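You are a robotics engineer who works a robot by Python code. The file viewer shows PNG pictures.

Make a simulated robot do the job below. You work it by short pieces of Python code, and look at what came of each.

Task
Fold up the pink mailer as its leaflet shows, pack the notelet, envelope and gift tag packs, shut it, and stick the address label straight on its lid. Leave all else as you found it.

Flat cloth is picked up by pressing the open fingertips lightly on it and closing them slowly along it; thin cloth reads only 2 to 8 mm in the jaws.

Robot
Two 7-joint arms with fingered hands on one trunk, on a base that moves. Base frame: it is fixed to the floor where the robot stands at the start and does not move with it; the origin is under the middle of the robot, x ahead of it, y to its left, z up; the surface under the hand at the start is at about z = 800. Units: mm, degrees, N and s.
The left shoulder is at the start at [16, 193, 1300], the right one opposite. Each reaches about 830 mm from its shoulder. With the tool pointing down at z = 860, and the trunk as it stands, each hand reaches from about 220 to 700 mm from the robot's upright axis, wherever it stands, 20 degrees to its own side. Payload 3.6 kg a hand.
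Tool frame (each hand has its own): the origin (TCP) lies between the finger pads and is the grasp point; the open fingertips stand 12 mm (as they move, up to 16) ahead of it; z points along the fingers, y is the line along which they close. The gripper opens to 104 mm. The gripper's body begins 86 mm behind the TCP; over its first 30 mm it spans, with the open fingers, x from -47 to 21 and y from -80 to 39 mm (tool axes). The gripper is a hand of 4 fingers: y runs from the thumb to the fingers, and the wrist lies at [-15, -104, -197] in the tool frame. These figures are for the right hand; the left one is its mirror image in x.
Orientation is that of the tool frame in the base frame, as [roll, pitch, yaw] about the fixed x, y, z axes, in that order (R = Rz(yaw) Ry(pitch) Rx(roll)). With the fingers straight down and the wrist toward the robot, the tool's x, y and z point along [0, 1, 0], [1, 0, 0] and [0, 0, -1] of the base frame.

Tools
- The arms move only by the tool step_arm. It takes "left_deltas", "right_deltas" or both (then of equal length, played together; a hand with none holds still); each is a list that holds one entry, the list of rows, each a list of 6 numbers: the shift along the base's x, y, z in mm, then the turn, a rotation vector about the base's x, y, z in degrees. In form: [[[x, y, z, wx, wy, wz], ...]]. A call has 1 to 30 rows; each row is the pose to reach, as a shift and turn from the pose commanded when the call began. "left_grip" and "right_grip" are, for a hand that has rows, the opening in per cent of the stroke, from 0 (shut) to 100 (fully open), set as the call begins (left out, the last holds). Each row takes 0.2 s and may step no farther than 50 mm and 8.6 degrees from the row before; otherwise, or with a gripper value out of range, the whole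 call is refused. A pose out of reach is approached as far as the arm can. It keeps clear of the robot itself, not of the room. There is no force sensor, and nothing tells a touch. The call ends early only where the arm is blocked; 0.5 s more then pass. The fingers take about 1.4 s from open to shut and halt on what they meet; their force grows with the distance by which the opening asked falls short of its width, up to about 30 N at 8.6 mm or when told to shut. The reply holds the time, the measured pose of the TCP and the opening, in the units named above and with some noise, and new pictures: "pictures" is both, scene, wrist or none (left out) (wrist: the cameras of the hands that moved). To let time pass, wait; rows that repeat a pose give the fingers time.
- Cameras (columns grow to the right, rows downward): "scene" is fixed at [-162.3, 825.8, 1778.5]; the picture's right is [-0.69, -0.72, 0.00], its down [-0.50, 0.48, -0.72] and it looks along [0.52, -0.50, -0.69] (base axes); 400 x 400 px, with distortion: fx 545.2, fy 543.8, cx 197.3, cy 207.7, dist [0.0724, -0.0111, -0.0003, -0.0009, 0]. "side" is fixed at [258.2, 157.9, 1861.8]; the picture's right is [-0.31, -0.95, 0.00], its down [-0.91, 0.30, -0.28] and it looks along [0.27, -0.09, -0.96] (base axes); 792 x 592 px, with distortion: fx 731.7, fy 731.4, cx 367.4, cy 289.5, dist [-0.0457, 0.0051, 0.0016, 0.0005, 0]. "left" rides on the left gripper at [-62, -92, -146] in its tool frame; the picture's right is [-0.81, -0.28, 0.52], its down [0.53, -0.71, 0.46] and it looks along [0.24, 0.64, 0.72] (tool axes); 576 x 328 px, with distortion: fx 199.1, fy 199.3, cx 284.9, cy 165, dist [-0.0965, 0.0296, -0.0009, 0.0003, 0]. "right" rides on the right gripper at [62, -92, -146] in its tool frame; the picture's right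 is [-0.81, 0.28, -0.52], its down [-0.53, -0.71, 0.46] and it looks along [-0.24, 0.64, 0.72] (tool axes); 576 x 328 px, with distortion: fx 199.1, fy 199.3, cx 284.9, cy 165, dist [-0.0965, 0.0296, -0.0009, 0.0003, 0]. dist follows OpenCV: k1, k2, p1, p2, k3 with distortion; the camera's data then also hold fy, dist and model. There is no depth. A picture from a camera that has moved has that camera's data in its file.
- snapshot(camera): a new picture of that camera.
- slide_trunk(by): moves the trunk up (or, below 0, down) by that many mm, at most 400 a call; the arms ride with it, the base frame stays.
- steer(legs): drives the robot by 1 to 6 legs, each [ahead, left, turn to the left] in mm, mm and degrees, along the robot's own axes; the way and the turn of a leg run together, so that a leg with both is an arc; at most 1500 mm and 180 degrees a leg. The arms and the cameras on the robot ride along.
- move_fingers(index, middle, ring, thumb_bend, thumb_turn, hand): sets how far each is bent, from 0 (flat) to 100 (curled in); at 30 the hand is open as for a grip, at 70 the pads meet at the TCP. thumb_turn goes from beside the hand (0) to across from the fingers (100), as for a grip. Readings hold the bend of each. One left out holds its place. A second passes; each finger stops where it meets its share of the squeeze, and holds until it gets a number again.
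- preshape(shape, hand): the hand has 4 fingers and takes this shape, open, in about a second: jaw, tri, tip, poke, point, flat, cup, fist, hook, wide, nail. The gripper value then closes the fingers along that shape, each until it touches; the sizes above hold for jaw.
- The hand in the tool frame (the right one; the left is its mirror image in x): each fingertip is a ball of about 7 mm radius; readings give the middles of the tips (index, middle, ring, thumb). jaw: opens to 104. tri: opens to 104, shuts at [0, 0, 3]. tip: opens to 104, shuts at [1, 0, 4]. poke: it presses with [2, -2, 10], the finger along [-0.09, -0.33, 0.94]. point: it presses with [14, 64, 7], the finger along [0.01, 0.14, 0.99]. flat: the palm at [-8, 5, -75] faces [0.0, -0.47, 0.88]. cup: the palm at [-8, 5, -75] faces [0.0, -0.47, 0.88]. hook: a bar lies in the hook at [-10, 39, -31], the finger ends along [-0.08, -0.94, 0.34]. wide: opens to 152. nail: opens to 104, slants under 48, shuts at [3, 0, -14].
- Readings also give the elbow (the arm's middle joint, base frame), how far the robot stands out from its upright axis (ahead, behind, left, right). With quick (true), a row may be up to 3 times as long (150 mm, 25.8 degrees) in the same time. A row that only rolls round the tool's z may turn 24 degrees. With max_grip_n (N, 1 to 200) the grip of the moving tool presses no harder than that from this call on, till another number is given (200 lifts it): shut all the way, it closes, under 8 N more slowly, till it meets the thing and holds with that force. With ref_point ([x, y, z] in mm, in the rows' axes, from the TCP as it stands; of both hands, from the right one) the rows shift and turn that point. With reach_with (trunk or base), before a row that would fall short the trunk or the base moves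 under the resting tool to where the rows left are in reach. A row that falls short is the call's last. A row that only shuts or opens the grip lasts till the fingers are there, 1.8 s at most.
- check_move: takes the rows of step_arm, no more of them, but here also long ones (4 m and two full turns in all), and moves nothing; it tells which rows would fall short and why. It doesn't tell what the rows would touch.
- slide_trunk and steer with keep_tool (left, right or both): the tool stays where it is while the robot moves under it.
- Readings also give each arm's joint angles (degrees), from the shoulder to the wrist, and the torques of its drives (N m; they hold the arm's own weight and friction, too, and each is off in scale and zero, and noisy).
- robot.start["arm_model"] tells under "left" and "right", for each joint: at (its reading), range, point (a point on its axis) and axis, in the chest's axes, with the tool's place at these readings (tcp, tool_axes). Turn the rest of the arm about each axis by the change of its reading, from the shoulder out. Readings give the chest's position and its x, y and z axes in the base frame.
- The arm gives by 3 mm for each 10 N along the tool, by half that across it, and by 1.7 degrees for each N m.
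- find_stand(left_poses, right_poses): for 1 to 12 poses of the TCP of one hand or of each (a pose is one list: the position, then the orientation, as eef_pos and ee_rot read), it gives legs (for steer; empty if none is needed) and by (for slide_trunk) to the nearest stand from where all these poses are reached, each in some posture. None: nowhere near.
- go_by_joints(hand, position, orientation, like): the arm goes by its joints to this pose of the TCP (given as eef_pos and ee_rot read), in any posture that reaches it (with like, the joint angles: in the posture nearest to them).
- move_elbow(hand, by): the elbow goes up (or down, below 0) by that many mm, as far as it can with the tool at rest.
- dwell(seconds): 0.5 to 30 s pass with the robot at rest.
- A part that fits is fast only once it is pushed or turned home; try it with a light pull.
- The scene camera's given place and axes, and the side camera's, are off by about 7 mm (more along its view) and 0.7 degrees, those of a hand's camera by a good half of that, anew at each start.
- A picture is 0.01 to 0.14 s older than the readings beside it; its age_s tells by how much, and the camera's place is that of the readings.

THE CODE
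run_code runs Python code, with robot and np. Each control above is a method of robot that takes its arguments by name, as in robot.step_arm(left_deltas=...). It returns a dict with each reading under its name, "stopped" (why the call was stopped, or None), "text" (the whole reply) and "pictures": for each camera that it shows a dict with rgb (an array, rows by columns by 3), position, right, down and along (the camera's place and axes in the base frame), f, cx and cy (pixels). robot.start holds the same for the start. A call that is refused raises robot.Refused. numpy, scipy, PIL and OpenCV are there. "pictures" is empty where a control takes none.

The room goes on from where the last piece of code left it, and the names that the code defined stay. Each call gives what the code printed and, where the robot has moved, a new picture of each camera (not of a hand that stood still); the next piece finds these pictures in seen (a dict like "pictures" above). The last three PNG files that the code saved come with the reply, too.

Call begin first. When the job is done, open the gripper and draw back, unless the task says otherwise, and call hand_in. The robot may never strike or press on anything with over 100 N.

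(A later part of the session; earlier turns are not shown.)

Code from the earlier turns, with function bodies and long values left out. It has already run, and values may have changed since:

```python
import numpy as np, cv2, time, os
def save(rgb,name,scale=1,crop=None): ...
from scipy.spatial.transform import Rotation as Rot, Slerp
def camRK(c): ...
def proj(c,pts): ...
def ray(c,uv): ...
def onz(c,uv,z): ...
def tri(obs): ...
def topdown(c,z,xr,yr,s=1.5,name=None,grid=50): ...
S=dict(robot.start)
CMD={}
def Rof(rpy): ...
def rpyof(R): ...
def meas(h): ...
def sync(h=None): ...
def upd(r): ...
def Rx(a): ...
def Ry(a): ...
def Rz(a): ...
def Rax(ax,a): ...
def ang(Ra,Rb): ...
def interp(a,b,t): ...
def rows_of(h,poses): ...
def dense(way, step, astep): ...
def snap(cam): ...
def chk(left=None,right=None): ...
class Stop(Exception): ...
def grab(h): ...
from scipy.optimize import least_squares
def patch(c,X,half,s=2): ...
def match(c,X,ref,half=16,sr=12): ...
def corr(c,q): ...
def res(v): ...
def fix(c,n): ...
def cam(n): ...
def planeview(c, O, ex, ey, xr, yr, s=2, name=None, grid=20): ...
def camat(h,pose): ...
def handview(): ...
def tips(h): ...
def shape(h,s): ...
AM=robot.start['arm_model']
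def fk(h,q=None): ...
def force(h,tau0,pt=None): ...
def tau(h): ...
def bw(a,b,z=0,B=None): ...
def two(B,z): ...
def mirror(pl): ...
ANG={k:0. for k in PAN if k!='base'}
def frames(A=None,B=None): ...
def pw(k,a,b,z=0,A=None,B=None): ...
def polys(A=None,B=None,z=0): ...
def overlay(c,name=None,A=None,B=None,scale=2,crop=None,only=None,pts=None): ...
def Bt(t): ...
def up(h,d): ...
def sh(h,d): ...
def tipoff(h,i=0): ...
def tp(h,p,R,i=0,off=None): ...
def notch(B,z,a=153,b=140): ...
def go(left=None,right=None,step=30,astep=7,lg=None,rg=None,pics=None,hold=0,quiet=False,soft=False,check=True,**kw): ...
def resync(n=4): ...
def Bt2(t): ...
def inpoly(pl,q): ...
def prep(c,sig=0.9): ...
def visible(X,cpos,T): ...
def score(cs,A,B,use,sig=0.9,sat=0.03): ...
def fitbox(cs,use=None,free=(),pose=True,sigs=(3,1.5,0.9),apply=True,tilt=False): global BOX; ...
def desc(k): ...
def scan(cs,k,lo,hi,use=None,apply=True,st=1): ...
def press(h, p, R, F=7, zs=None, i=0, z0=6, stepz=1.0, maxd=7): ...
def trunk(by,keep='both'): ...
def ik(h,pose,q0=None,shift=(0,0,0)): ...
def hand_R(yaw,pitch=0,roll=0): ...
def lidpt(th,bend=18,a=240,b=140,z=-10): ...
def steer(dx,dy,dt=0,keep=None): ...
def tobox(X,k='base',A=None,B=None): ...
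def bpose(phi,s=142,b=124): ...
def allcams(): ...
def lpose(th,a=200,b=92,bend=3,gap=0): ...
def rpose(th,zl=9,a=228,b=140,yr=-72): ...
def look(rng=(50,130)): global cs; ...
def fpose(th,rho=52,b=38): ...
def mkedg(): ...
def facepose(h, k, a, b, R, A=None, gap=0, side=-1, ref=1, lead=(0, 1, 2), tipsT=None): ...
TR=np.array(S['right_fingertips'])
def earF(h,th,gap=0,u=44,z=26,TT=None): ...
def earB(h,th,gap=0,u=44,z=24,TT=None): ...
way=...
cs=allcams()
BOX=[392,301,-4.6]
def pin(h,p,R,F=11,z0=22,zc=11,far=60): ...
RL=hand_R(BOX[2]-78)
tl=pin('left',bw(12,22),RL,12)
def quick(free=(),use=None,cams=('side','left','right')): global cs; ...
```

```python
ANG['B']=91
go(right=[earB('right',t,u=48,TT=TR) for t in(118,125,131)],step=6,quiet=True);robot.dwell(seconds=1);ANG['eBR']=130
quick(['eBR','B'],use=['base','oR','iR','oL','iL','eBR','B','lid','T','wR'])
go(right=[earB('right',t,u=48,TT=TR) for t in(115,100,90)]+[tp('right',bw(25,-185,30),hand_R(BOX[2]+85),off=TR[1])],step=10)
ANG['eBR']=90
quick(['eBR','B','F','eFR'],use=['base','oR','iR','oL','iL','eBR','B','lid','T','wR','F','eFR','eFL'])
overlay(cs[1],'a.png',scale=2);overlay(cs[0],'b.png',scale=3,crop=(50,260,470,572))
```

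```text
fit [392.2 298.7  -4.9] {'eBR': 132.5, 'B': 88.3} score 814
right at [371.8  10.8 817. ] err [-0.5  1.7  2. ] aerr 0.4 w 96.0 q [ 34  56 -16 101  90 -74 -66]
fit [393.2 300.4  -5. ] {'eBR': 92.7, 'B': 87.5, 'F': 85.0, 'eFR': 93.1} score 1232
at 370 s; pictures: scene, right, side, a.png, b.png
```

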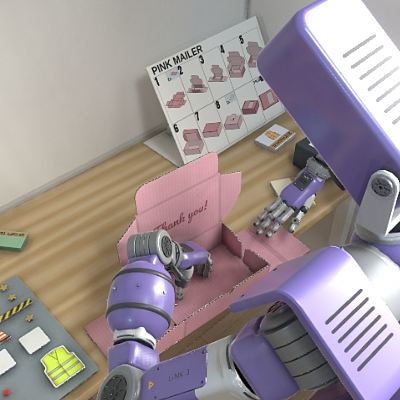

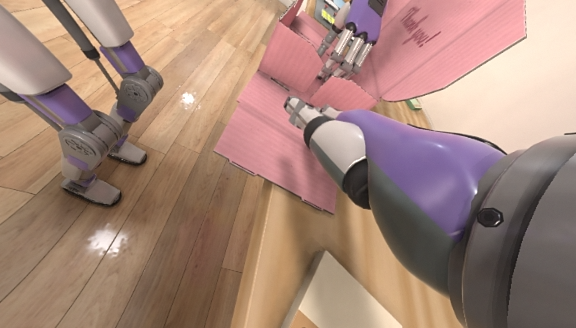

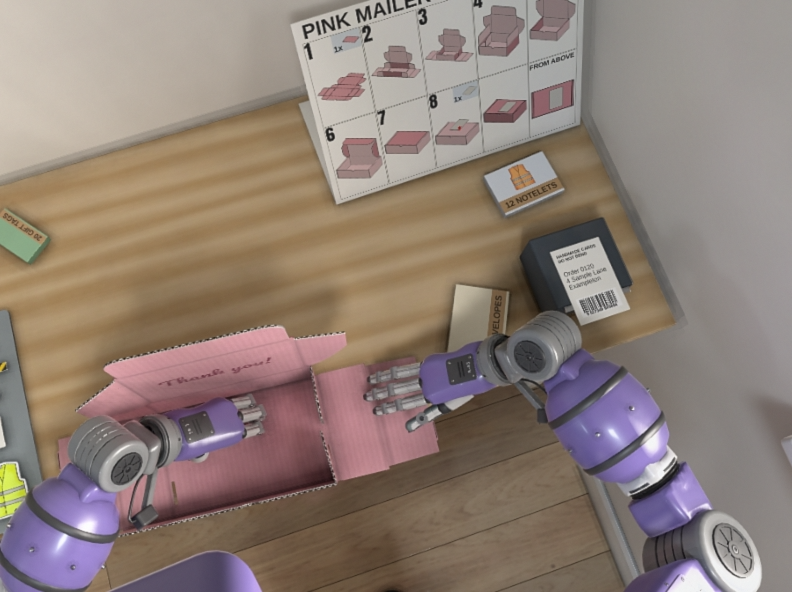

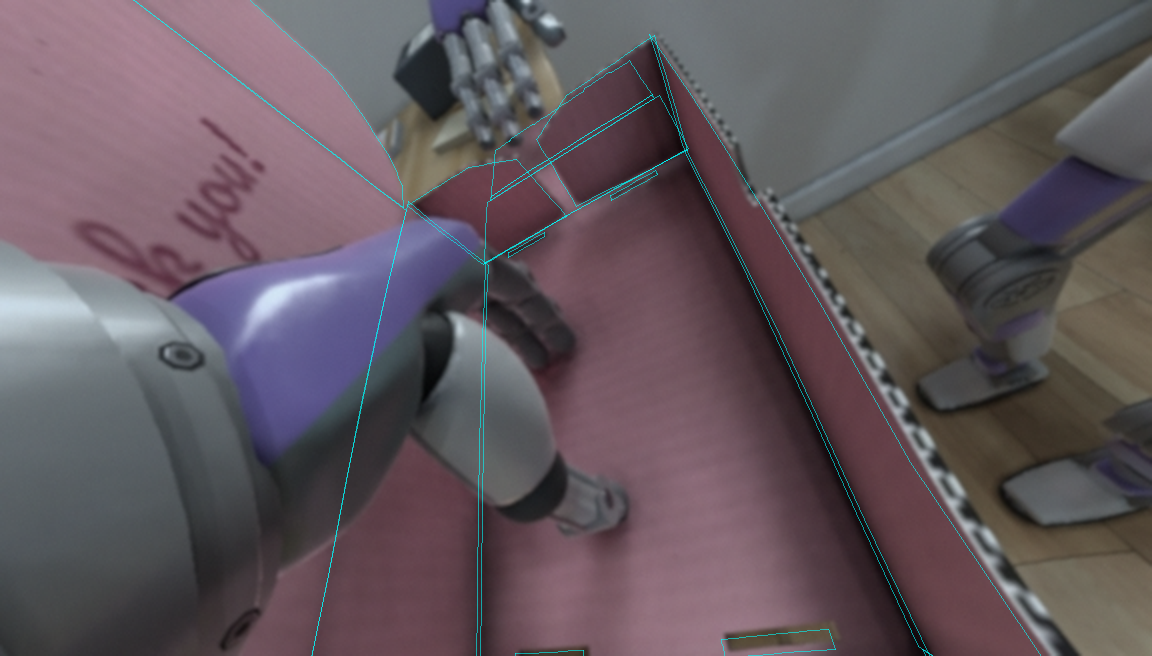

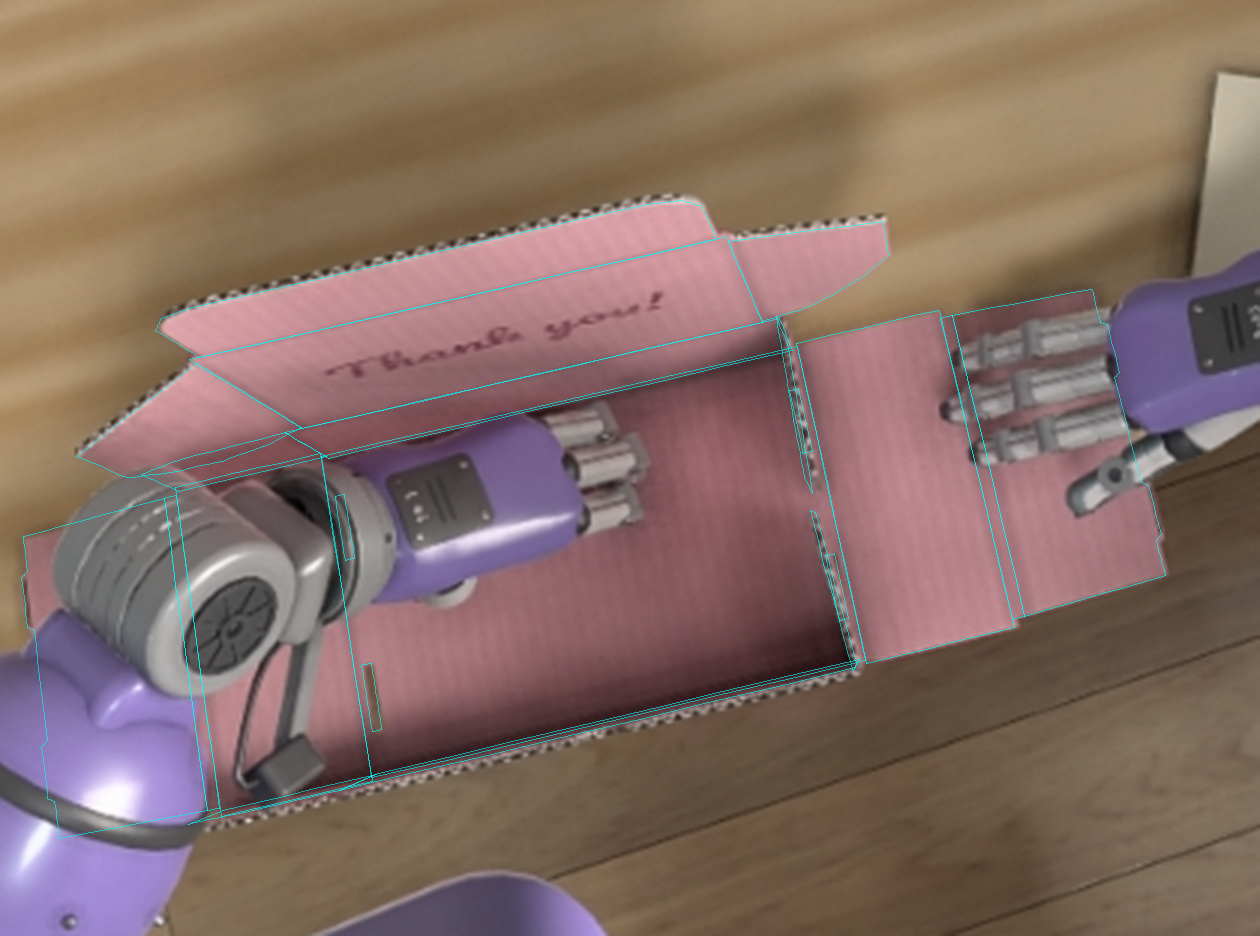

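```python
ANG['F']=84
go(left=up('left',100),right=up('right',90),step=15)
go(left=(bw(-40,215,125),hand_R(-70)))
shape('left','flat');shape('right','jaw');go(right=CMD['right'],rg=65,hold=3,quiet=True)
quick(['B','F'],use=['base','oR','iR','oL','iL','eBR','B','lid','T','wR','F','eFR','eFL'],cams=('side','scene','right'))
RR=hand_R(BOX[2]+78)
go(right=[(bw(8,-60,105),RR),(bw(8,-15,60),RR)])
tr=pin('right',bw(8,-15),RR,13)
TL=np.array(S['left_fingertips']);print(TL)
go(left=[tp('left',bw(-125,200,110),hand_R(BOX[2]-60),off=TL[1]),earF('left',0,14,TT=TL)])
quick()
overlay(cs[0],'b.png',scale=3,crop=(0,260,420,592))
```

```text
left at [407.2 322.5 908.2] err [ 0.4  0.7 -0.1] aerr 0.2 w 67.1 q [ 69  34 -47 109  74 -79 -28]
right at [371.3  11.5 907.6] err [-1.   2.4  2.6] aerr 0.6 w 96.0 q [ 39  62 -12 109  96 -81 -56]
left at [372.1 519.5 926.6] err [ 0.   1.4 -1.7] aerr 0.2 w 67.1 q [ 49  69 -26 117  94 -68 -38]
fit [393.8 301.   -5.1] {'B': 87.6, 'F': 85.1} score 1573
right at [398.7 287.9 864.4] err [-1.8  2.6  1.1] aerr 0.1 w 65.4 q [ 58  26 -44 111  55 -78 -17]
pin right z 2.0 [-0.4 -0.  12.9]
[[-12.4  96.5 -25.3]
 [ 11.  106.5 -19.4]
 [ 32.3  98.  -24.1]
 [-40.7  56.8 -46.6]]
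left at [225.9 552.5 807.6] err [-2.2 -0.3  2.1] aerr 0.2 w 0.0 q [-13 110 -24 131 112   6 -56]
fit [392.6 301.1  -4.9] {} score 421
at 388 s; pictures: scene, right, left, side, b.png
```

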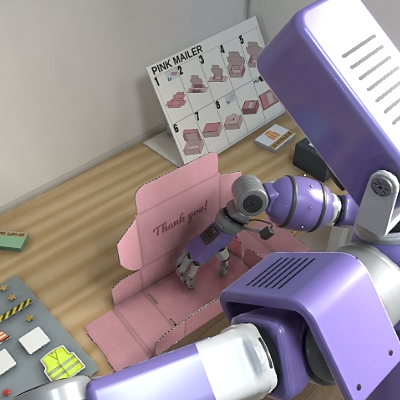

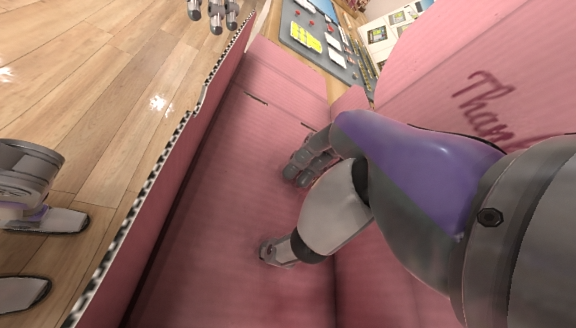

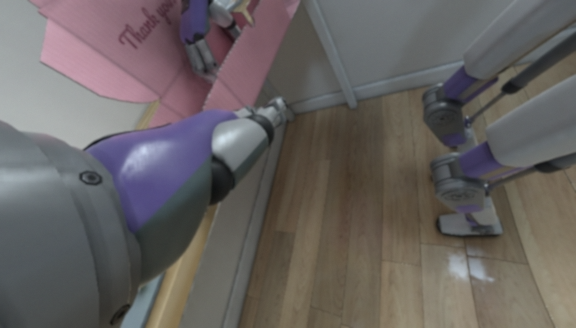

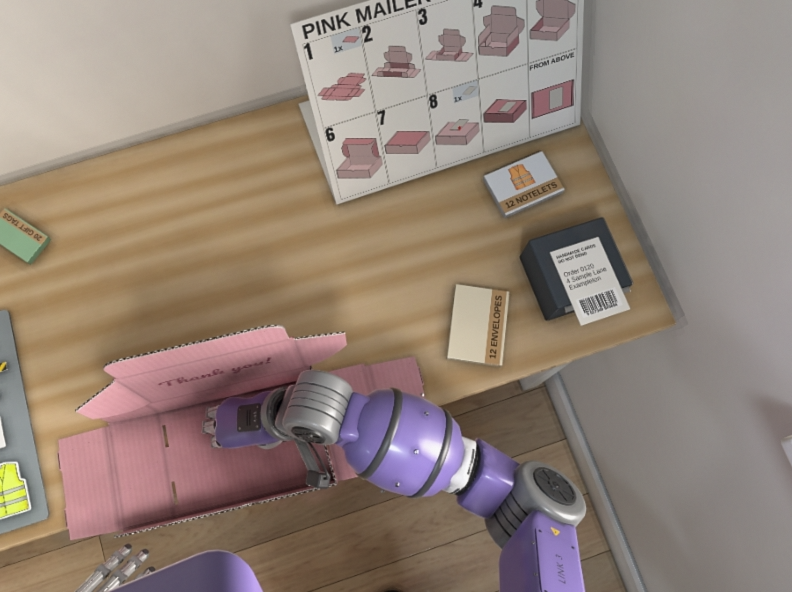

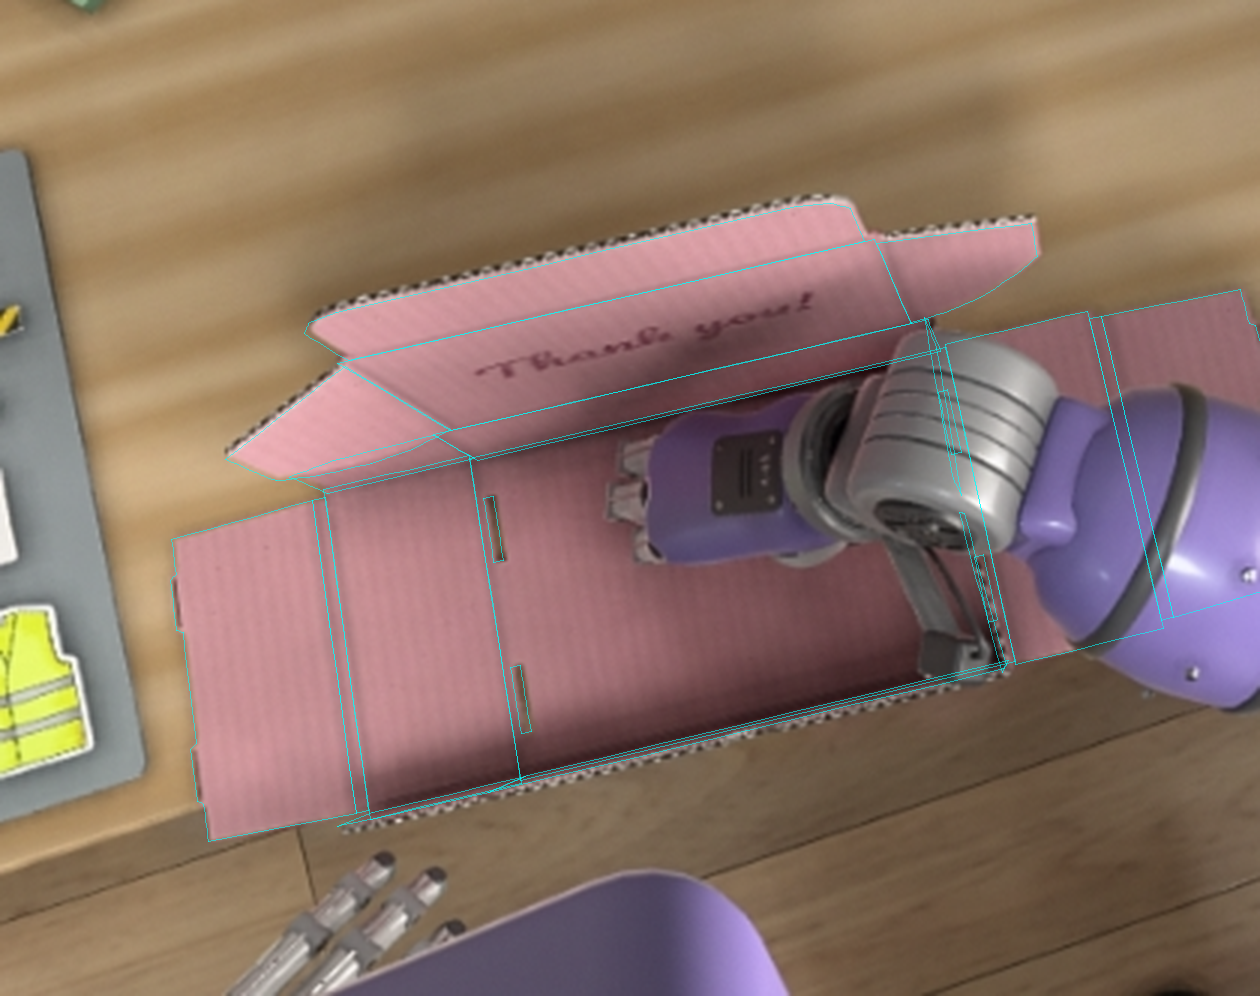

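```python
def guard(tol=5,cams=('side','right'),use=('base','oR','iR','oL','iL')):
    b0=np.array(BOX[:3]);quick(use=list(use),cams=cams);d=np.array(BOX[:3])-b0
    if np.hypot(d[0],d[1])>tol or abs(d[2])>tol/3: raise Stop('box moved %s'%d.round(1))
for t0_,t1_ in((0,20),(20,45),(45,90),(90,131)):
    go(left=[earF('left',t,z=21,TT=TL) for t in np.linspace(t0_,t1_,5)],step=6,quiet=True);print(t1_,force('right',tr).round(1),S['left_joint angles']);guard()
robot.dwell(seconds=1);cs=allcams();scan(cs,'eFL',100,150)
go(left=[earF('left',t,z=21,TT=TL) for t in(115,100,90)]+[tp('left',bw(-25,175,28),hand_R(BOX[2]-88),off=TL[1])],step=10)
ANG['eFL']=90
quick(['F','eFL'],use=['base','oR','iR','oL','iL','F','eFR','eFL'])
overlay(cs[2],'a.png',scale=2);overlay(cs[0],'b.png',scale=3,crop=(0,260,420,592))
```

```text
20 [ 0.1 -0.1 13.2] [-21.9, 99.9, -1.4, 122.0, 111.1, -14.4, -59.4]
fit [392.4 301.5  -5. ] {} score 335
45 [-0.2 -0.1 13.2] [-43.1, 104.6, 24.1, 113.8, 127.6, -22.6, -77.0]
fit [392.7 301.3  -4.9] {} score 320
90 [-0.2 -0.3 13.7] [-55.1, 116.6, 39.6, 101.9, 139.0, -34.9, -92.8]
fit [392.8 301.2  -4.9] {} score 314
131 [-0.8 -0.4 13.3] [-60.5, 126.9, 46.4, 92.3, 141.9, -46.2, -103.1]
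fit [393.5 301.5  -5. ] {} score 239
scan eFL [(133.0, 73.0), (102.0, 22.6)]
left at [379.2 582.5 811.3] err [ 0.9 -2.4 -0.6] aerr 0.2 w 95.9 q [ -59  116   45   89  143  -48 -103]
fit [393.  302.6  -4.8] {'F': 86.1, 'eFL': 88.2} score 824
at 404 s; pictures: scene, left, side, a.png, b.png
```

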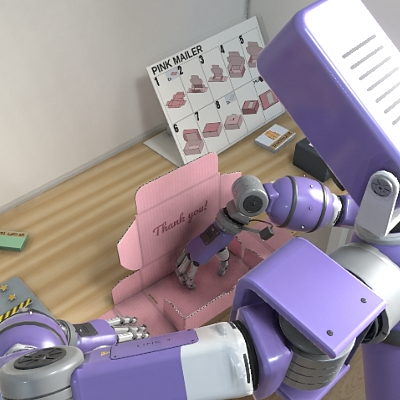

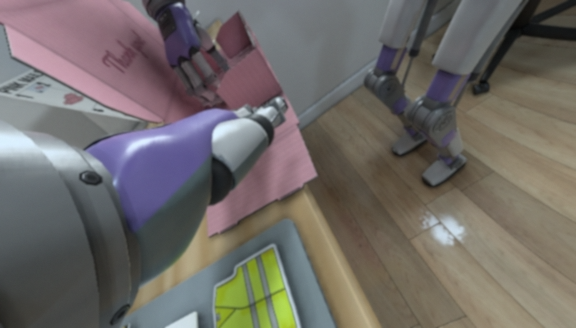

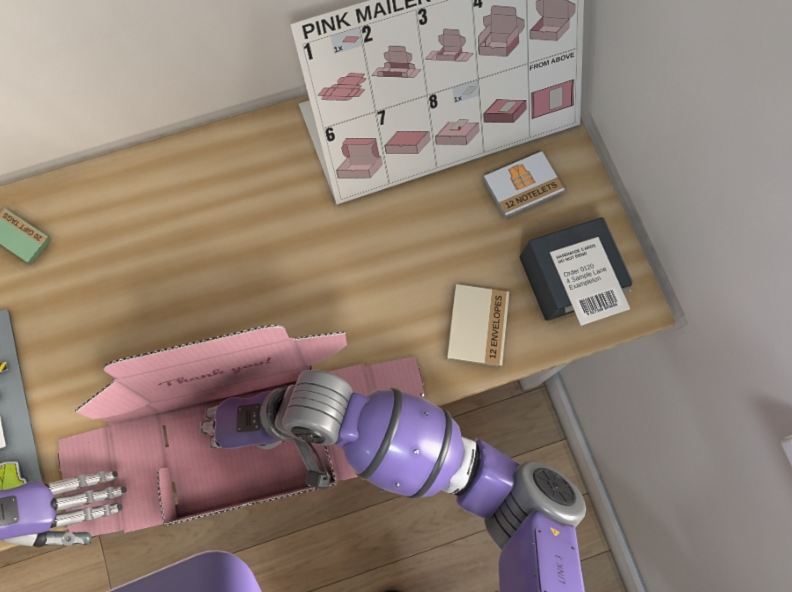

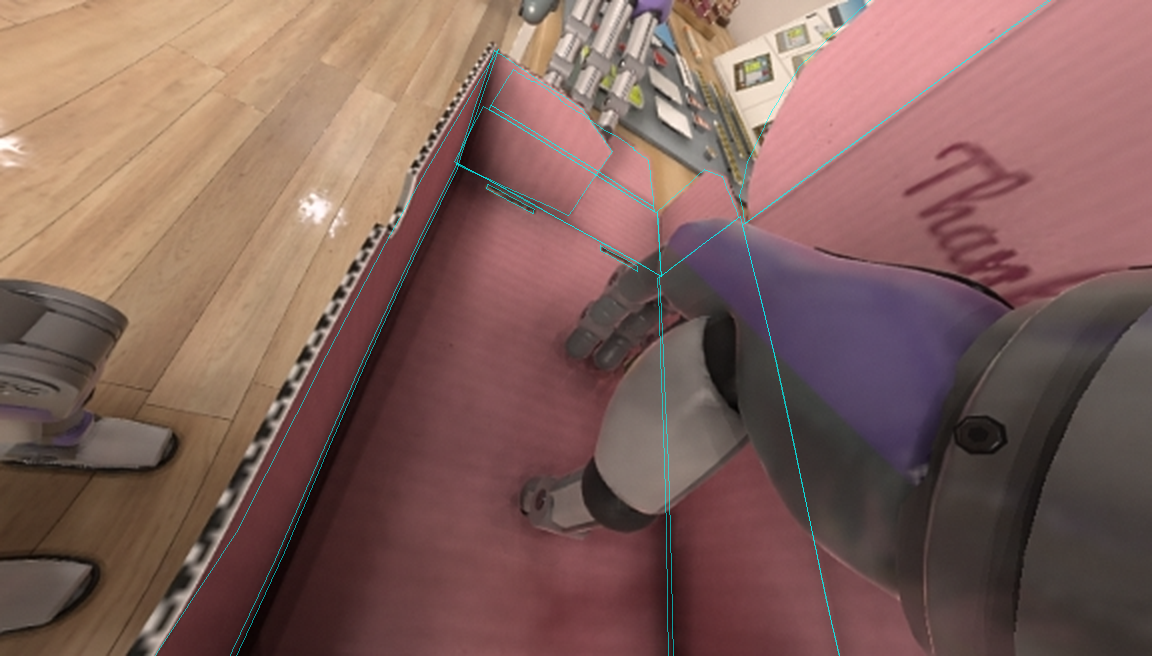

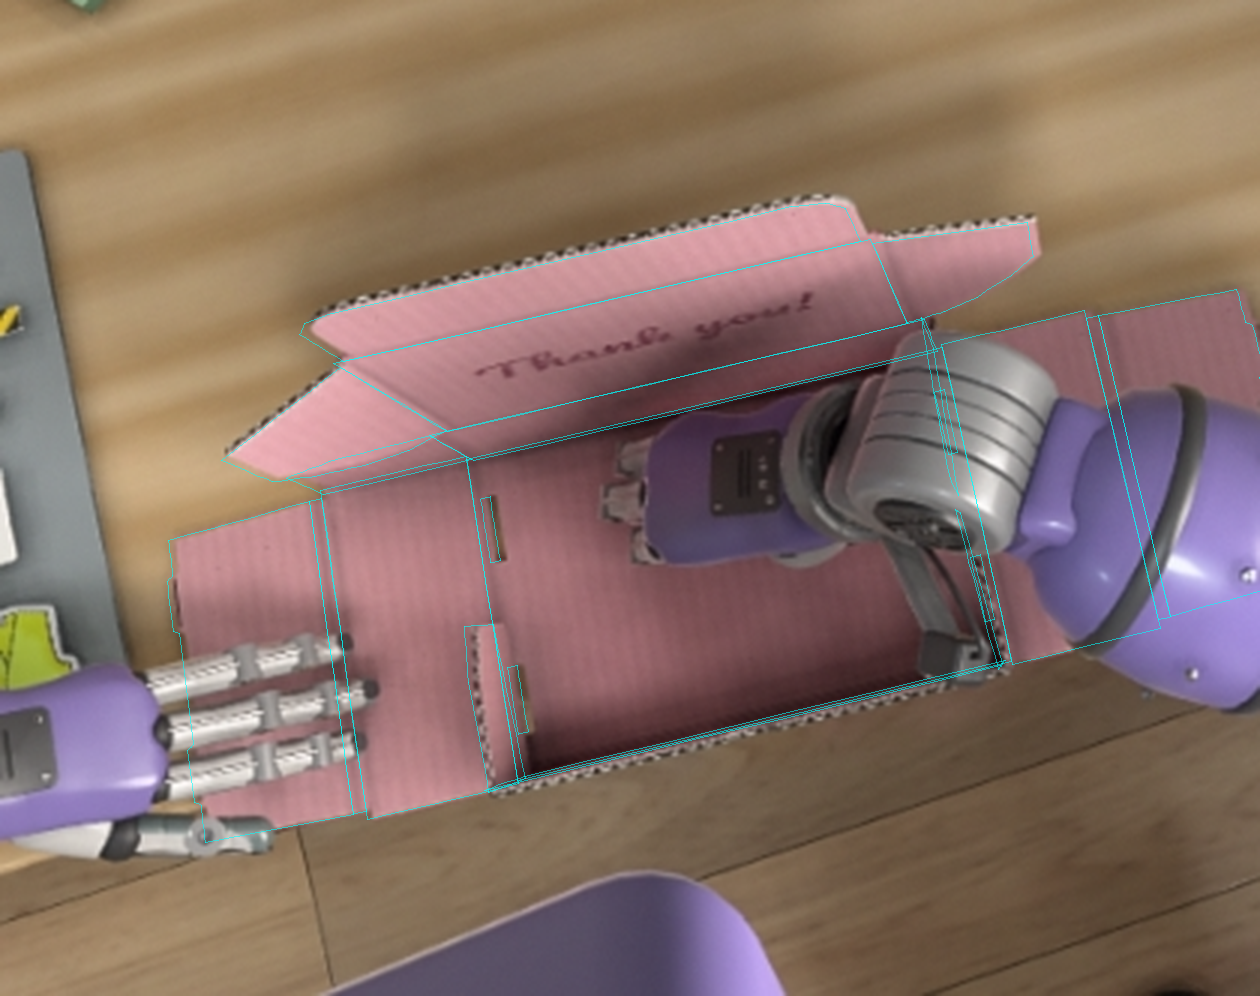

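```python
BOX=[393.2,300.8,-5.0];ANG.update(eFL=91,F=84)
go(left=tp('left',bw(0,215,45),hand_R(BOX[2]-80),off=TL[1]))
print(S['left_elbow']);r=upd(robot.move_elbow(hand='left',by=-220));print(S['left_elbow'],S['left_joint angles'],r['stopped'],meas('left')[0]-CMD['left'][0])
way=[tp('left',bw(118,214,32),hand_R(BOX[2]-72),off=TL[1]),tp('left',bw(122,160,24),hand_R(BOX[2]-78),off=TL[1]),earB('left',0,4,u=48,z=20,TT=TL)]
go(left=way,step=18);guard()
for t0_,t1_ in((0,15),(15,30),(30,55),(55,90)):
    go(left=[earB('left',t,u=48,z=20,TT=TL) for t in np.linspace(t0_,t1_,4)],step=6,quiet=True);print(t1_,force('right',tr).round(1),S['left_joint angles']);guard()
    scan(cs,'B',80,110,use=['B','lid','T','wR','eBR'],apply=False)
overlay(cs[0],'b.png',scale=3,crop=(0,260,420,592))
```

```text
left at [392.5 617.4 829.1] err [ 0.8 -2.7  0.2] aerr 0.0 w 95.9 q [ -57  113   46   86  144  -50 -101]
[167.8, 755.6, 1197.3]
[157.7, 758.9, 1178.9] [-64.3, 110.3, 57.6, 86.3, 137.3, -52.8, -96.2] None [ 1.00174359 -2.91788227  0.1       ]
Traceback (most recent call last):
  File "code61", line 6, in <module>
    go(left=way,step=18);guard()
    ~~^^^^^^^^^^^^^^^^^^
  File "code18", line 18, in go
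    if 'every row is in reach' not in t: raise Stop(t.split('fingertips at')[0])
                                         ^^^^^^^^^^^^^^^^^^^^^^^^^^^^^^^^^^^^^^^
Stop: left hand would fall short: row 10, 11 (row 10: joint 1, 5 at its end (1 is at the shoulder); short by 4.0 mm and 2.0 degrees; another posture of the arm reaches the last pose; with reach_with the robot looks for a place from which the rows are in reach)
left
at 405 s; pictures: scene, left, side
```

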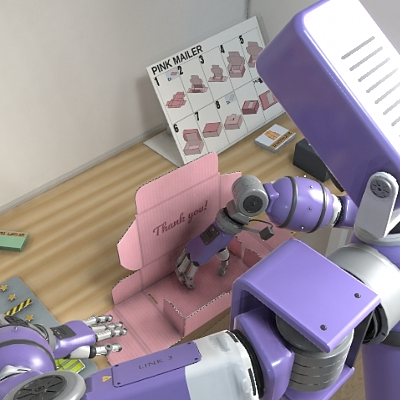

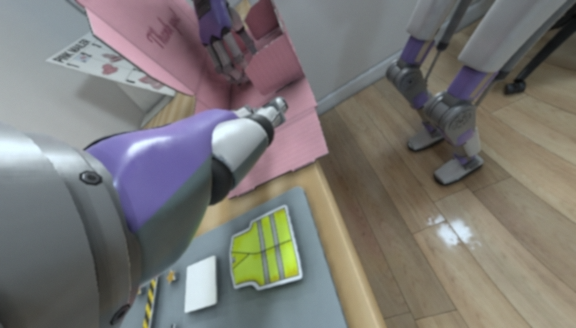

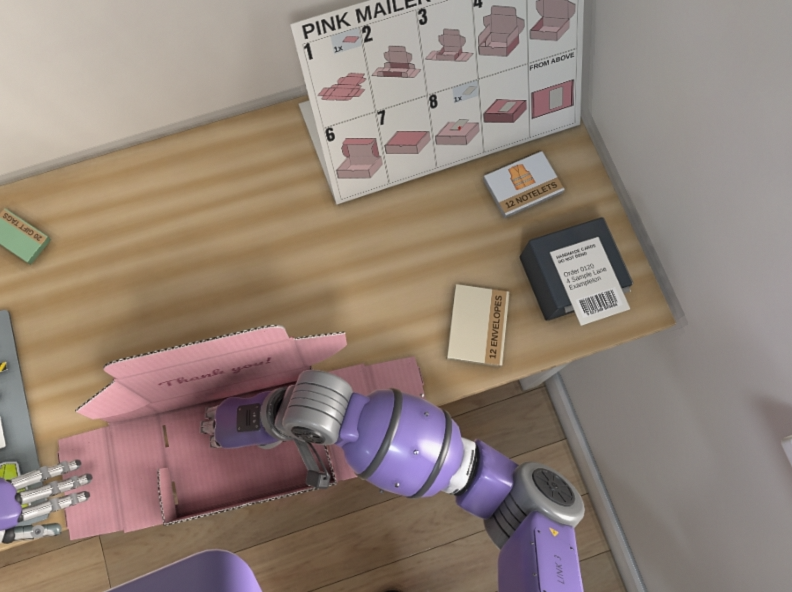

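```python
Pf=(np.array([300,760,960.]),hand_R(-60))
print(chk(left=[up('left',90),Pf]))
go(left=[up('left',90),Pf])
q,e,el=ik('left',Pf,[40,60,-20,90,95,-70,-60]);print(q.round(),e,el)
r=upd(robot.go_by_joints(hand='left',position=list(map(float,Pf[0])),orientation=list(map(float,rpyof(Pf[1]))),like=list(map(float,q))))
print(r['stopped'],S['left_joint angles'],S['left_eef_pos'],S['left_elbow'],S['right_eef_pos'],force('right',tr).round(1));CMD['left']=Pf
```

```text
every row is in reach
left fingertips at the last pose, as now bent (base frame): [[338.0, 671.0, 984.0], [361.0, 675.0, 976.0], [377.0, 692.0, 984.0], [294.0, 690.0, 1007.0]]
left at [299.6 758.6 959.7] err [-0.4 -1.4 -0.3] aerr 0.3 w 95.9 q [-35  74  61  94 118 -78 -73]
[ -8.  69.  46.  94. 108. -89. -69.] 0.007610180454193894 [ -11.07027487  770.79877108 1109.00409204]
None [-7.1, 68.2, 46.0, 94.3, 107.2, -89.2, -68.5] [299.6, 760.9, 960.3] [-10.0, 769.7, 1107.1] [399.1, 286.7, 812.8] [ 0.9  0.8 12.1]
at 409 s; pictures: scene, left, side
```

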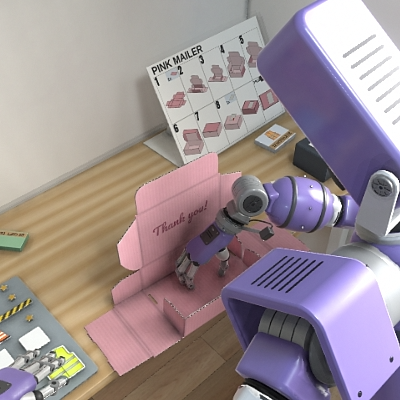

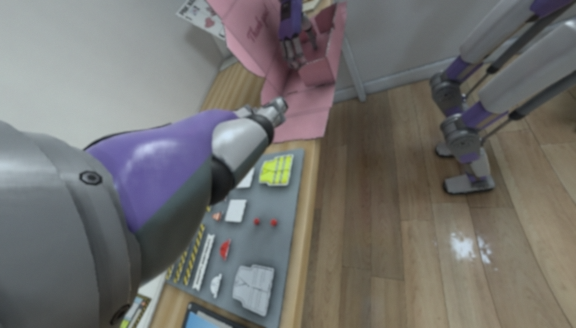

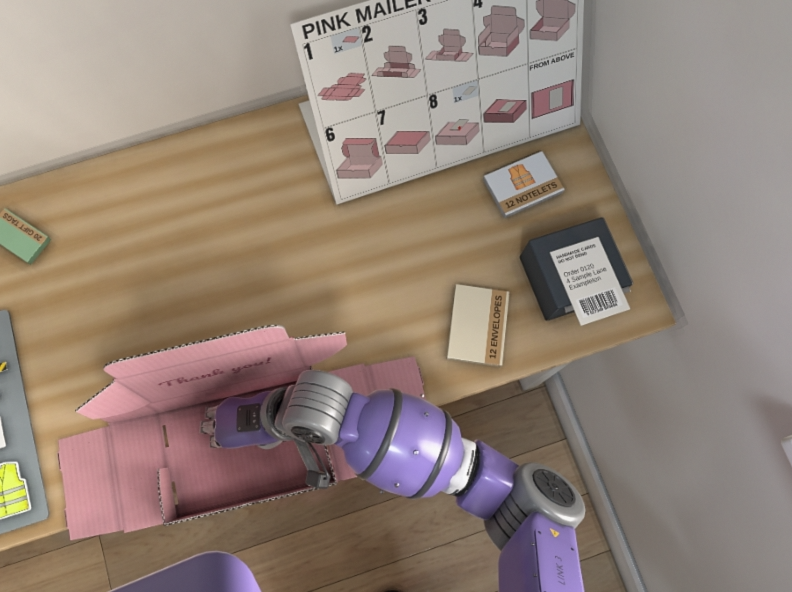

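```python
def ikn(h,pose,qref,shift=(0,0,0),wq=0.02):
    rg=np.array(AM[h]['range'],float);qref=np.array(qref,float)
    def f(q):
        p,R,_,_=fk(h,q);return np.r_[np.array(pose[0])-shift-p,300*Rot.from_matrix(pose[1]@R.T).as_rotvec(),wq*(q-qref)*np.array([.5,.5,3,0,.3,.5,.3])]
    o=least_squares(f,np.clip(qref,rg[:,0]+3,rg[:,1]-3),bounds=(rg[:,0]+2,rg[:,1]-2));return o.x,np.linalg.norm(o.fun[:6]),fk(h,o.x)[2][3]+shift
def joints(h,pose,qref):
    q,e,el=ikn(h,pose,qref);print('plan',q.round(),round(e,1),el.round())
    r=upd(robot.go_by_joints(hand=h,position=list(map(float,pose[0])),orientation=list(map(float,rpyof(pose[1]))),like=list(map(float,q))))
    CMD[h]=(np.array(pose[0],float),pose[1]);print(r['stopped'],S[h+'_joint angles'],S[h+'_eef_pos'],S[h+'_elbow'])
Pf=(np.array([420,700,940.]),hand_R(-62))
joints('left',Pf,[60,55,-20,80,100,-80,-80])
way=[tp('left',bw(118,214,60),hand_R(BOX[2]-70),off=TL[1]),tp('left',bw(118,214,32),hand_R(BOX[2]-72),off=TL[1]),tp('left',bw(122,160,24),hand_R(BOX[2]-78),off=TL[1]),earB('left',0,4,u=48,z=20,TT=TL)]
go(left=way,step=18);guard()
for t0_,t1_ in((0,15),(15,30),(30,55),(55,90)):
    go(left=[earB('left',t,u=48,z=20,TT=TL) for t in np.linspace(t0_,t1_,4)],step=6,quiet=True);print(t1_,force('right',tr).round(1),S['left_joint angles']);guard()
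    scan(cs,'B',80,110,use=['B','lid','T','wR','eBR'],apply=False)
overlay(cs[0],'b.png',scale=3,crop=(0,260,420,592))
```

```text
plan [ 53.  72. -20.  83. 106. -79. -64.] 0.0 [  97.  767. 1116.]
None [52.0, 71.0, -17.9, 83.4, 105.0, -80.3, -63.7] [420.5, 699.3, 940.8] [100.0, 766.1, 1108.7]
left at [515.5 550.4 797.6] err [ 1.1 -0.7  1.4] aerr 0.2 w 95.9 q [ 76  32 -38  45  85 -88 -97]
fit [392.9 301.1  -5. ] {} score 329
15 [ 0.3  0.7 13.1] [76.1, 32.7, -38.4, 45.8, 85.4, -90.6, -100.0]
fit [393.  301.2  -4.8] {} score 314
scan B [(102.0, 240.2), (92.0, 178.0), (80.0, 88.8)]
30 [ 0.4  0.6 12.7] [74.8, 33.5, -38.4, 49.0, 85.6, -91.8, -100.5]
fit [392.8 301.2  -4.9] {} score 302
scan B [(101.0, 218.4), (92.0, 175.2), (80.0, 92.0)]
55 [ 0.3  0.6 12.1] [68.9, 38.7, -38.3, 61.8, 88.4, -89.8, -94.1]
fit [392.9 301.3  -4.9] {} score 278
scan B [(101.0, 196.8), (92.0, 177.0), (109.0, 95.0), (80.0, 91.8)]
90 [ 0.8  0.9 12.3] [56.8, 46.7, -33.9, 82.8, 89.8, -82.0, -78.6]
fit [393.  300.9  -5. ] {} score 257
scan B [(101.0, 203.3), (92.0, 188.4), (80.0, 90.6)]
at 422 s; pictures: scene, left, side, b.png
```

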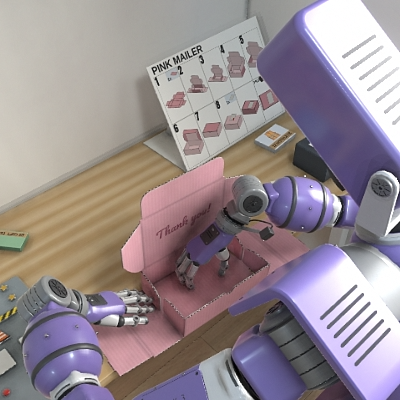

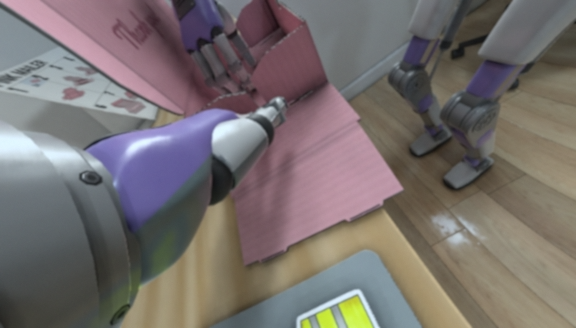

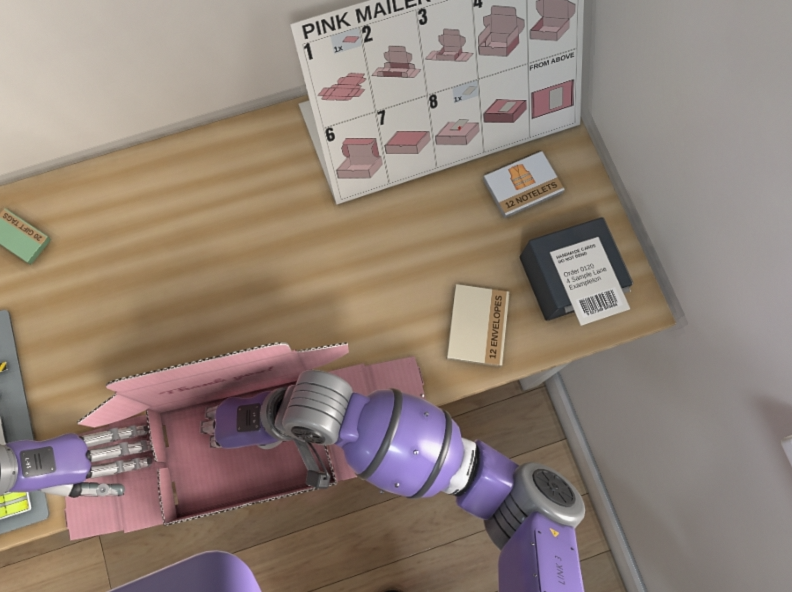

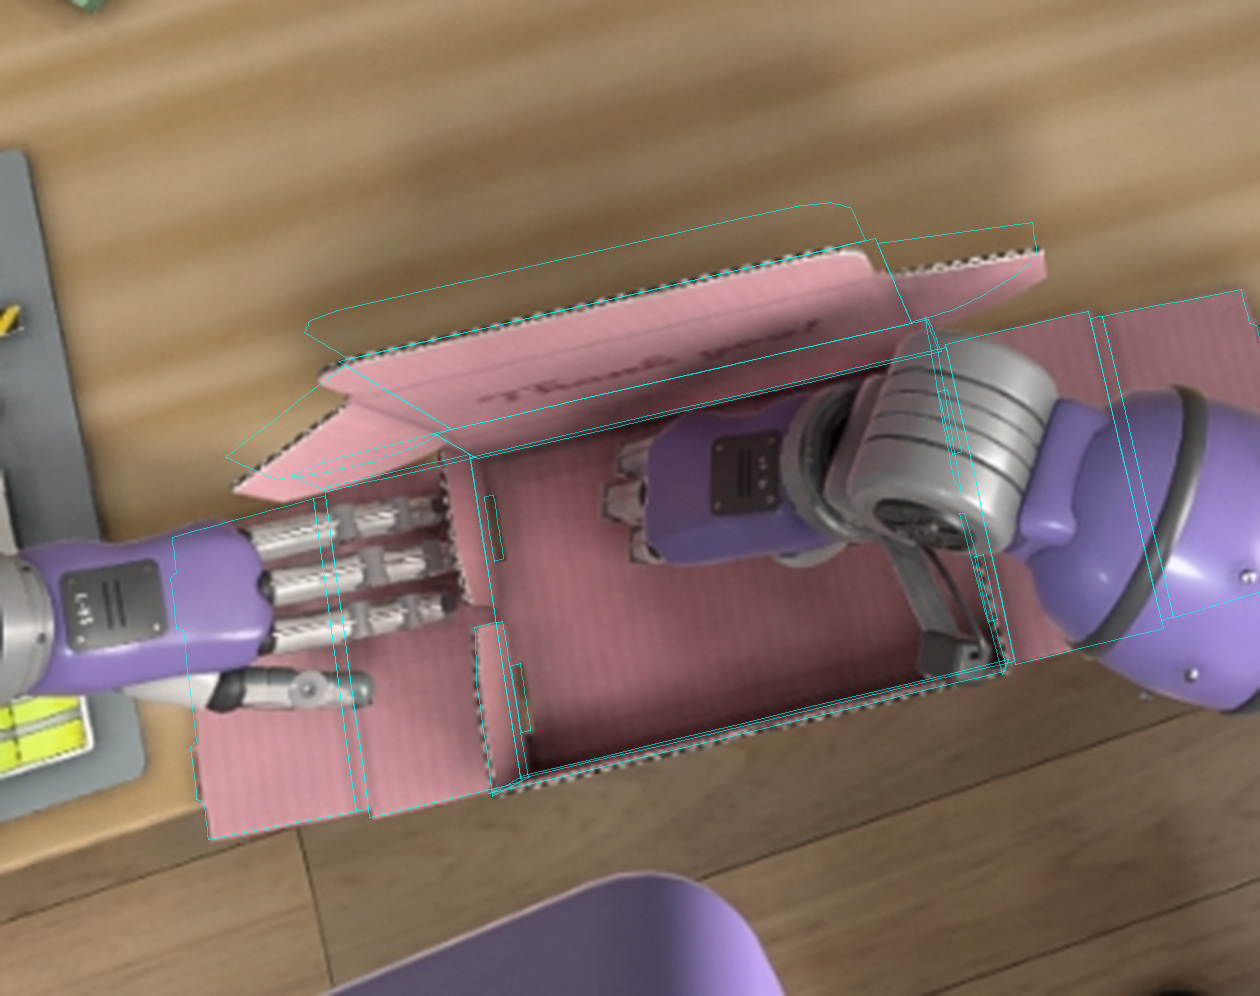

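```python
ANG['B']=90.5
go(left=[earB('left',t,u=48,z=20,TT=TL) for t in(100,110,118,125,130)],step=6,quiet=True);robot.dwell(seconds=1);guard()
go(left=[earB('left',t,u=48,z=20,TT=TL) for t in(115,100,90)]+[tp('left',bw(20,200,35),hand_R(BOX[2]-85),off=TL[1])],step=10)
ANG.update(eBL=90,B=88)
quick(['eBL','B'],use=['base','oR','iR','oL','iL','eBR','eBL','B','lid','T','wR'])
overlay(cs[1],'a.png',scale=2);overlay(cs[0],'b.png',scale=3,crop=(0,260,420,592))
```

```text
fit [392.6 304.2  -5.3] {} score 216
left at [421.1 608.3 818.7] err [ 0.3  0.3 -0.2] aerr 0.4 w 0.0 q [ 57  54 -31  77  96 -85 -87]
fit [392.9 301.   -4.9] {'eBL': 91.9, 'B': 89.5} score 705
at 429 s; pictures: scene, left, side, a.png, b.png
```

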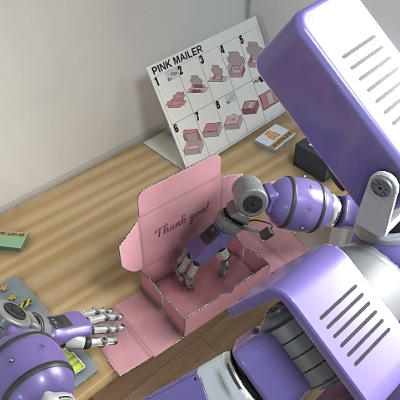

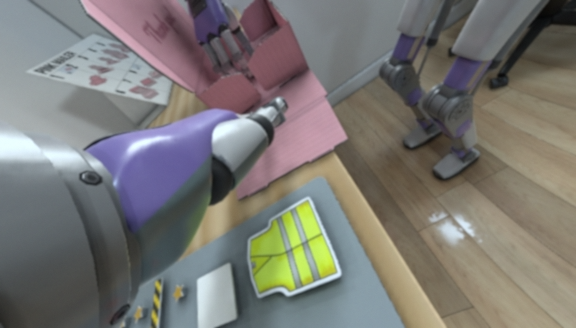

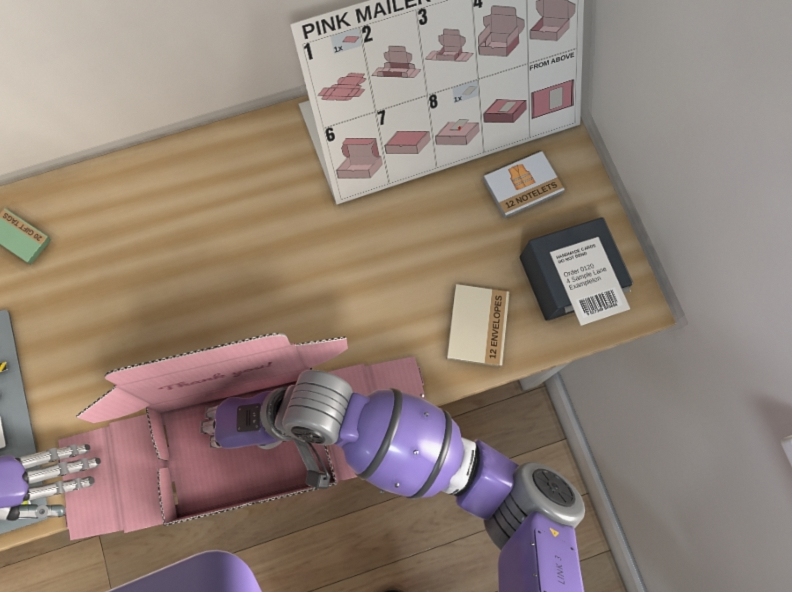

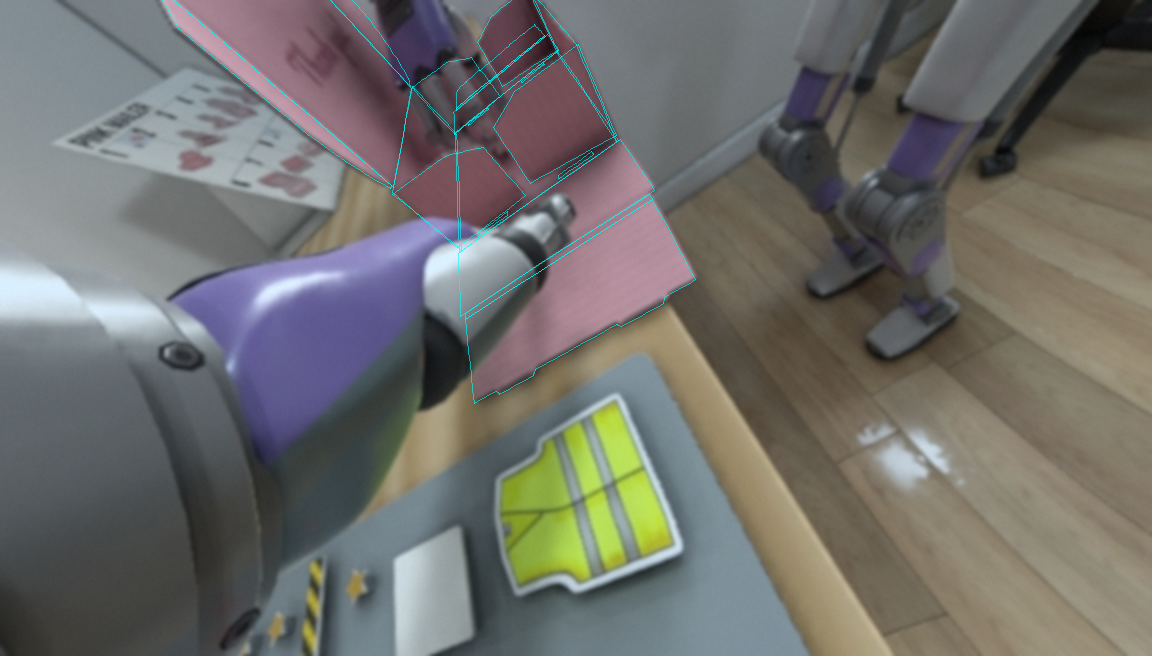

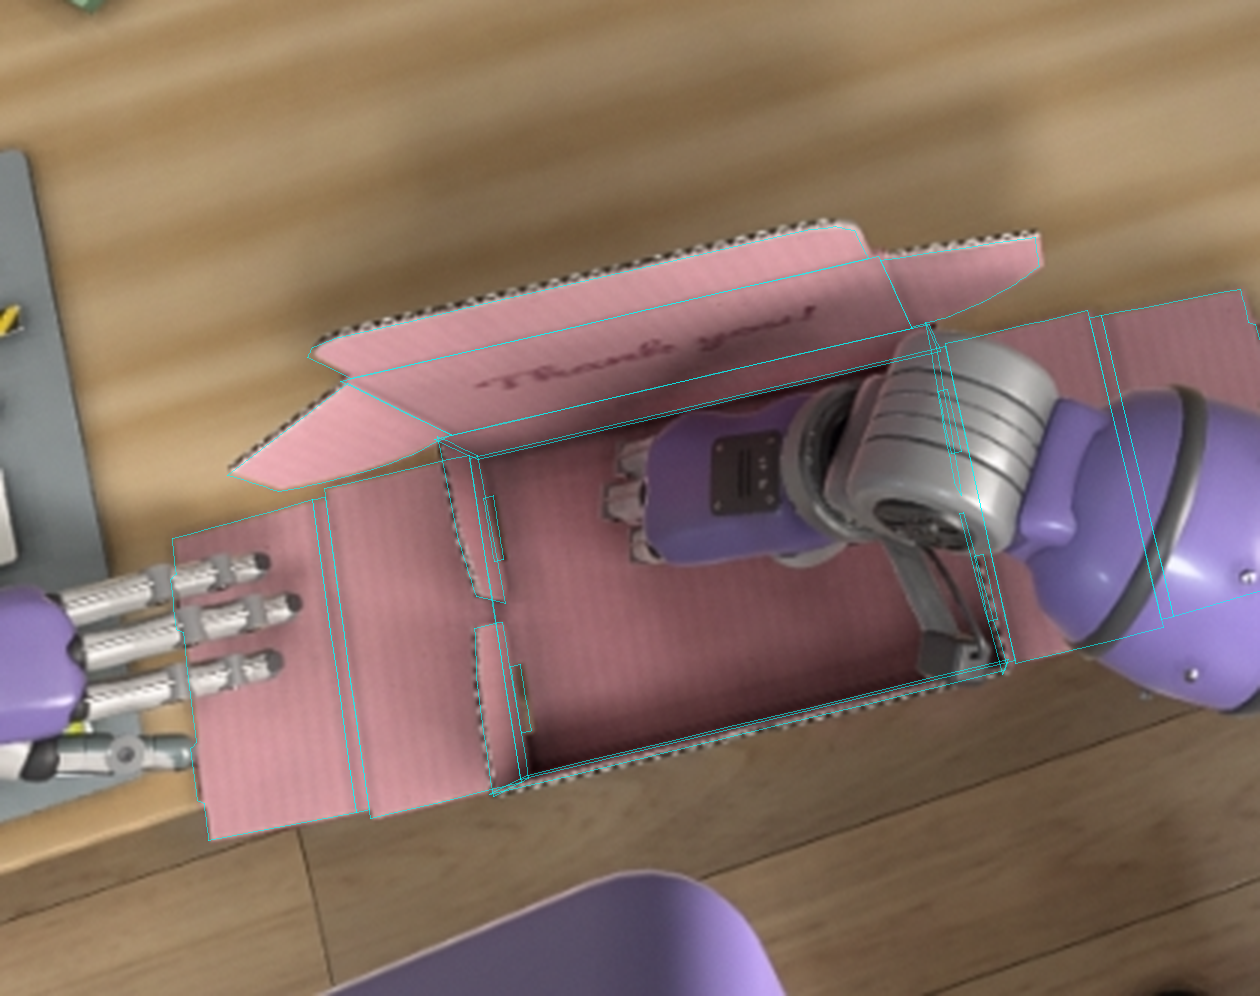

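```python
go(left=up('left',95),right=up('right',105),step=15)
go(right=(bw(-30,-215,125),hand_R(70)))
shape('right','flat');shape('left','jaw');go(left=CMD['left'],lg=65,hold=3,quiet=True)
RL=hand_R(BOX[2]-76)
go(left=[(bw(-5,150,125),RL),(bw(0,35,110),RL),(bw(4,30,60),RL)])
tl=pin('left',bw(4,30),RL,13)
TR=np.array(S['right_fingertips']);print(TR)
RN=hand_R(BOX[2]+68)
def nud(th,gap=0): return facepose('right','F',-76.5-52,-75,RN,{'F':th},gap,tipsT=TR)
go(right=[tp('right',bw(-125,-190,110),RN,off=TR[1]),nud(84,14)],hold=1)
go(right=nud(95),step=3);robot.dwell(seconds=3);print(force('left',tl).round(1))
c1=cam('left')
go(right=nud(84,12),step=5)
cs=allcams();ANG['F']=90
fitbox(cs,use=['base','oL','iL','oR','iR','F','eFL','eFR','eBR'],free=['F'],sigs=(1.5,1))
overlay(c1,'a.png',scale=2);overlay(cs[2],'b.png',scale=2)
```

```text
left at [420.1 607.9 915. ] err [-0.7 -0.1  1.1] aerr 0.3 w 0.0 q [ 62  59 -27  85 100 -93 -77]
right at [399.  286.4 912.7] err [-1.5  1.1  2.4] aerr 0.3 w 65.9 q [ 63  25 -42 114  59 -84 -13]
right at [342.5  92.7 929.8] err [-2.2  3.3  1.5] aerr 0.3 w 65.9 q [ 38  59 -13 128  84 -76 -28]
left at [401.1 331.6 861.1] err [ 1.7  1.  -2.2] aerr 0.1 w 69.6 q [ 61  35 -45 109  70 -75 -31]
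pin left z 4.6 [-1.3 -1.6 14. ]
[[ 13.   96.6 -25. ]
 [-11.8 105.4 -19. ]
 [-33.   97.3 -24.1]
 [ 40.9  57.3 -47.7]]
Traceback (most recent call last):
  File "code65", line 11, in <module>
    go(right=[tp('right',bw(-125,-190,110),RN,off=TR[1]),nud(84,14)],hold=1)
    ~~^^^^^^^^^^^^^^^^^^^^^^^^^^^^^^^^^^^^^^^^^^^^^^^^^^^^^^^^^^^^^^^^^^^^^^
  File "code18", line 18, in go
    if 'every row is in reach' not in t: raise Stop(t.split('fingertips at')[0])
                                         ^^^^^^^^^^^^^^^^^^^^^^^^^^^^^^^^^^^^^^^
Stop: right hand would fall short: row 5, 6, 7, 8, 9, 10, 11, 12 (row 5: joint 4 at its end (1 is at the shoulder); short by 17.0 mm and 1.0 degrees; the last pose is in reach with the trunk moved by 50.0 mm; with reach_with the robot looks for a place from which the rows are in reach)
right
at 443 s; pictures: scene, right, left, side
```

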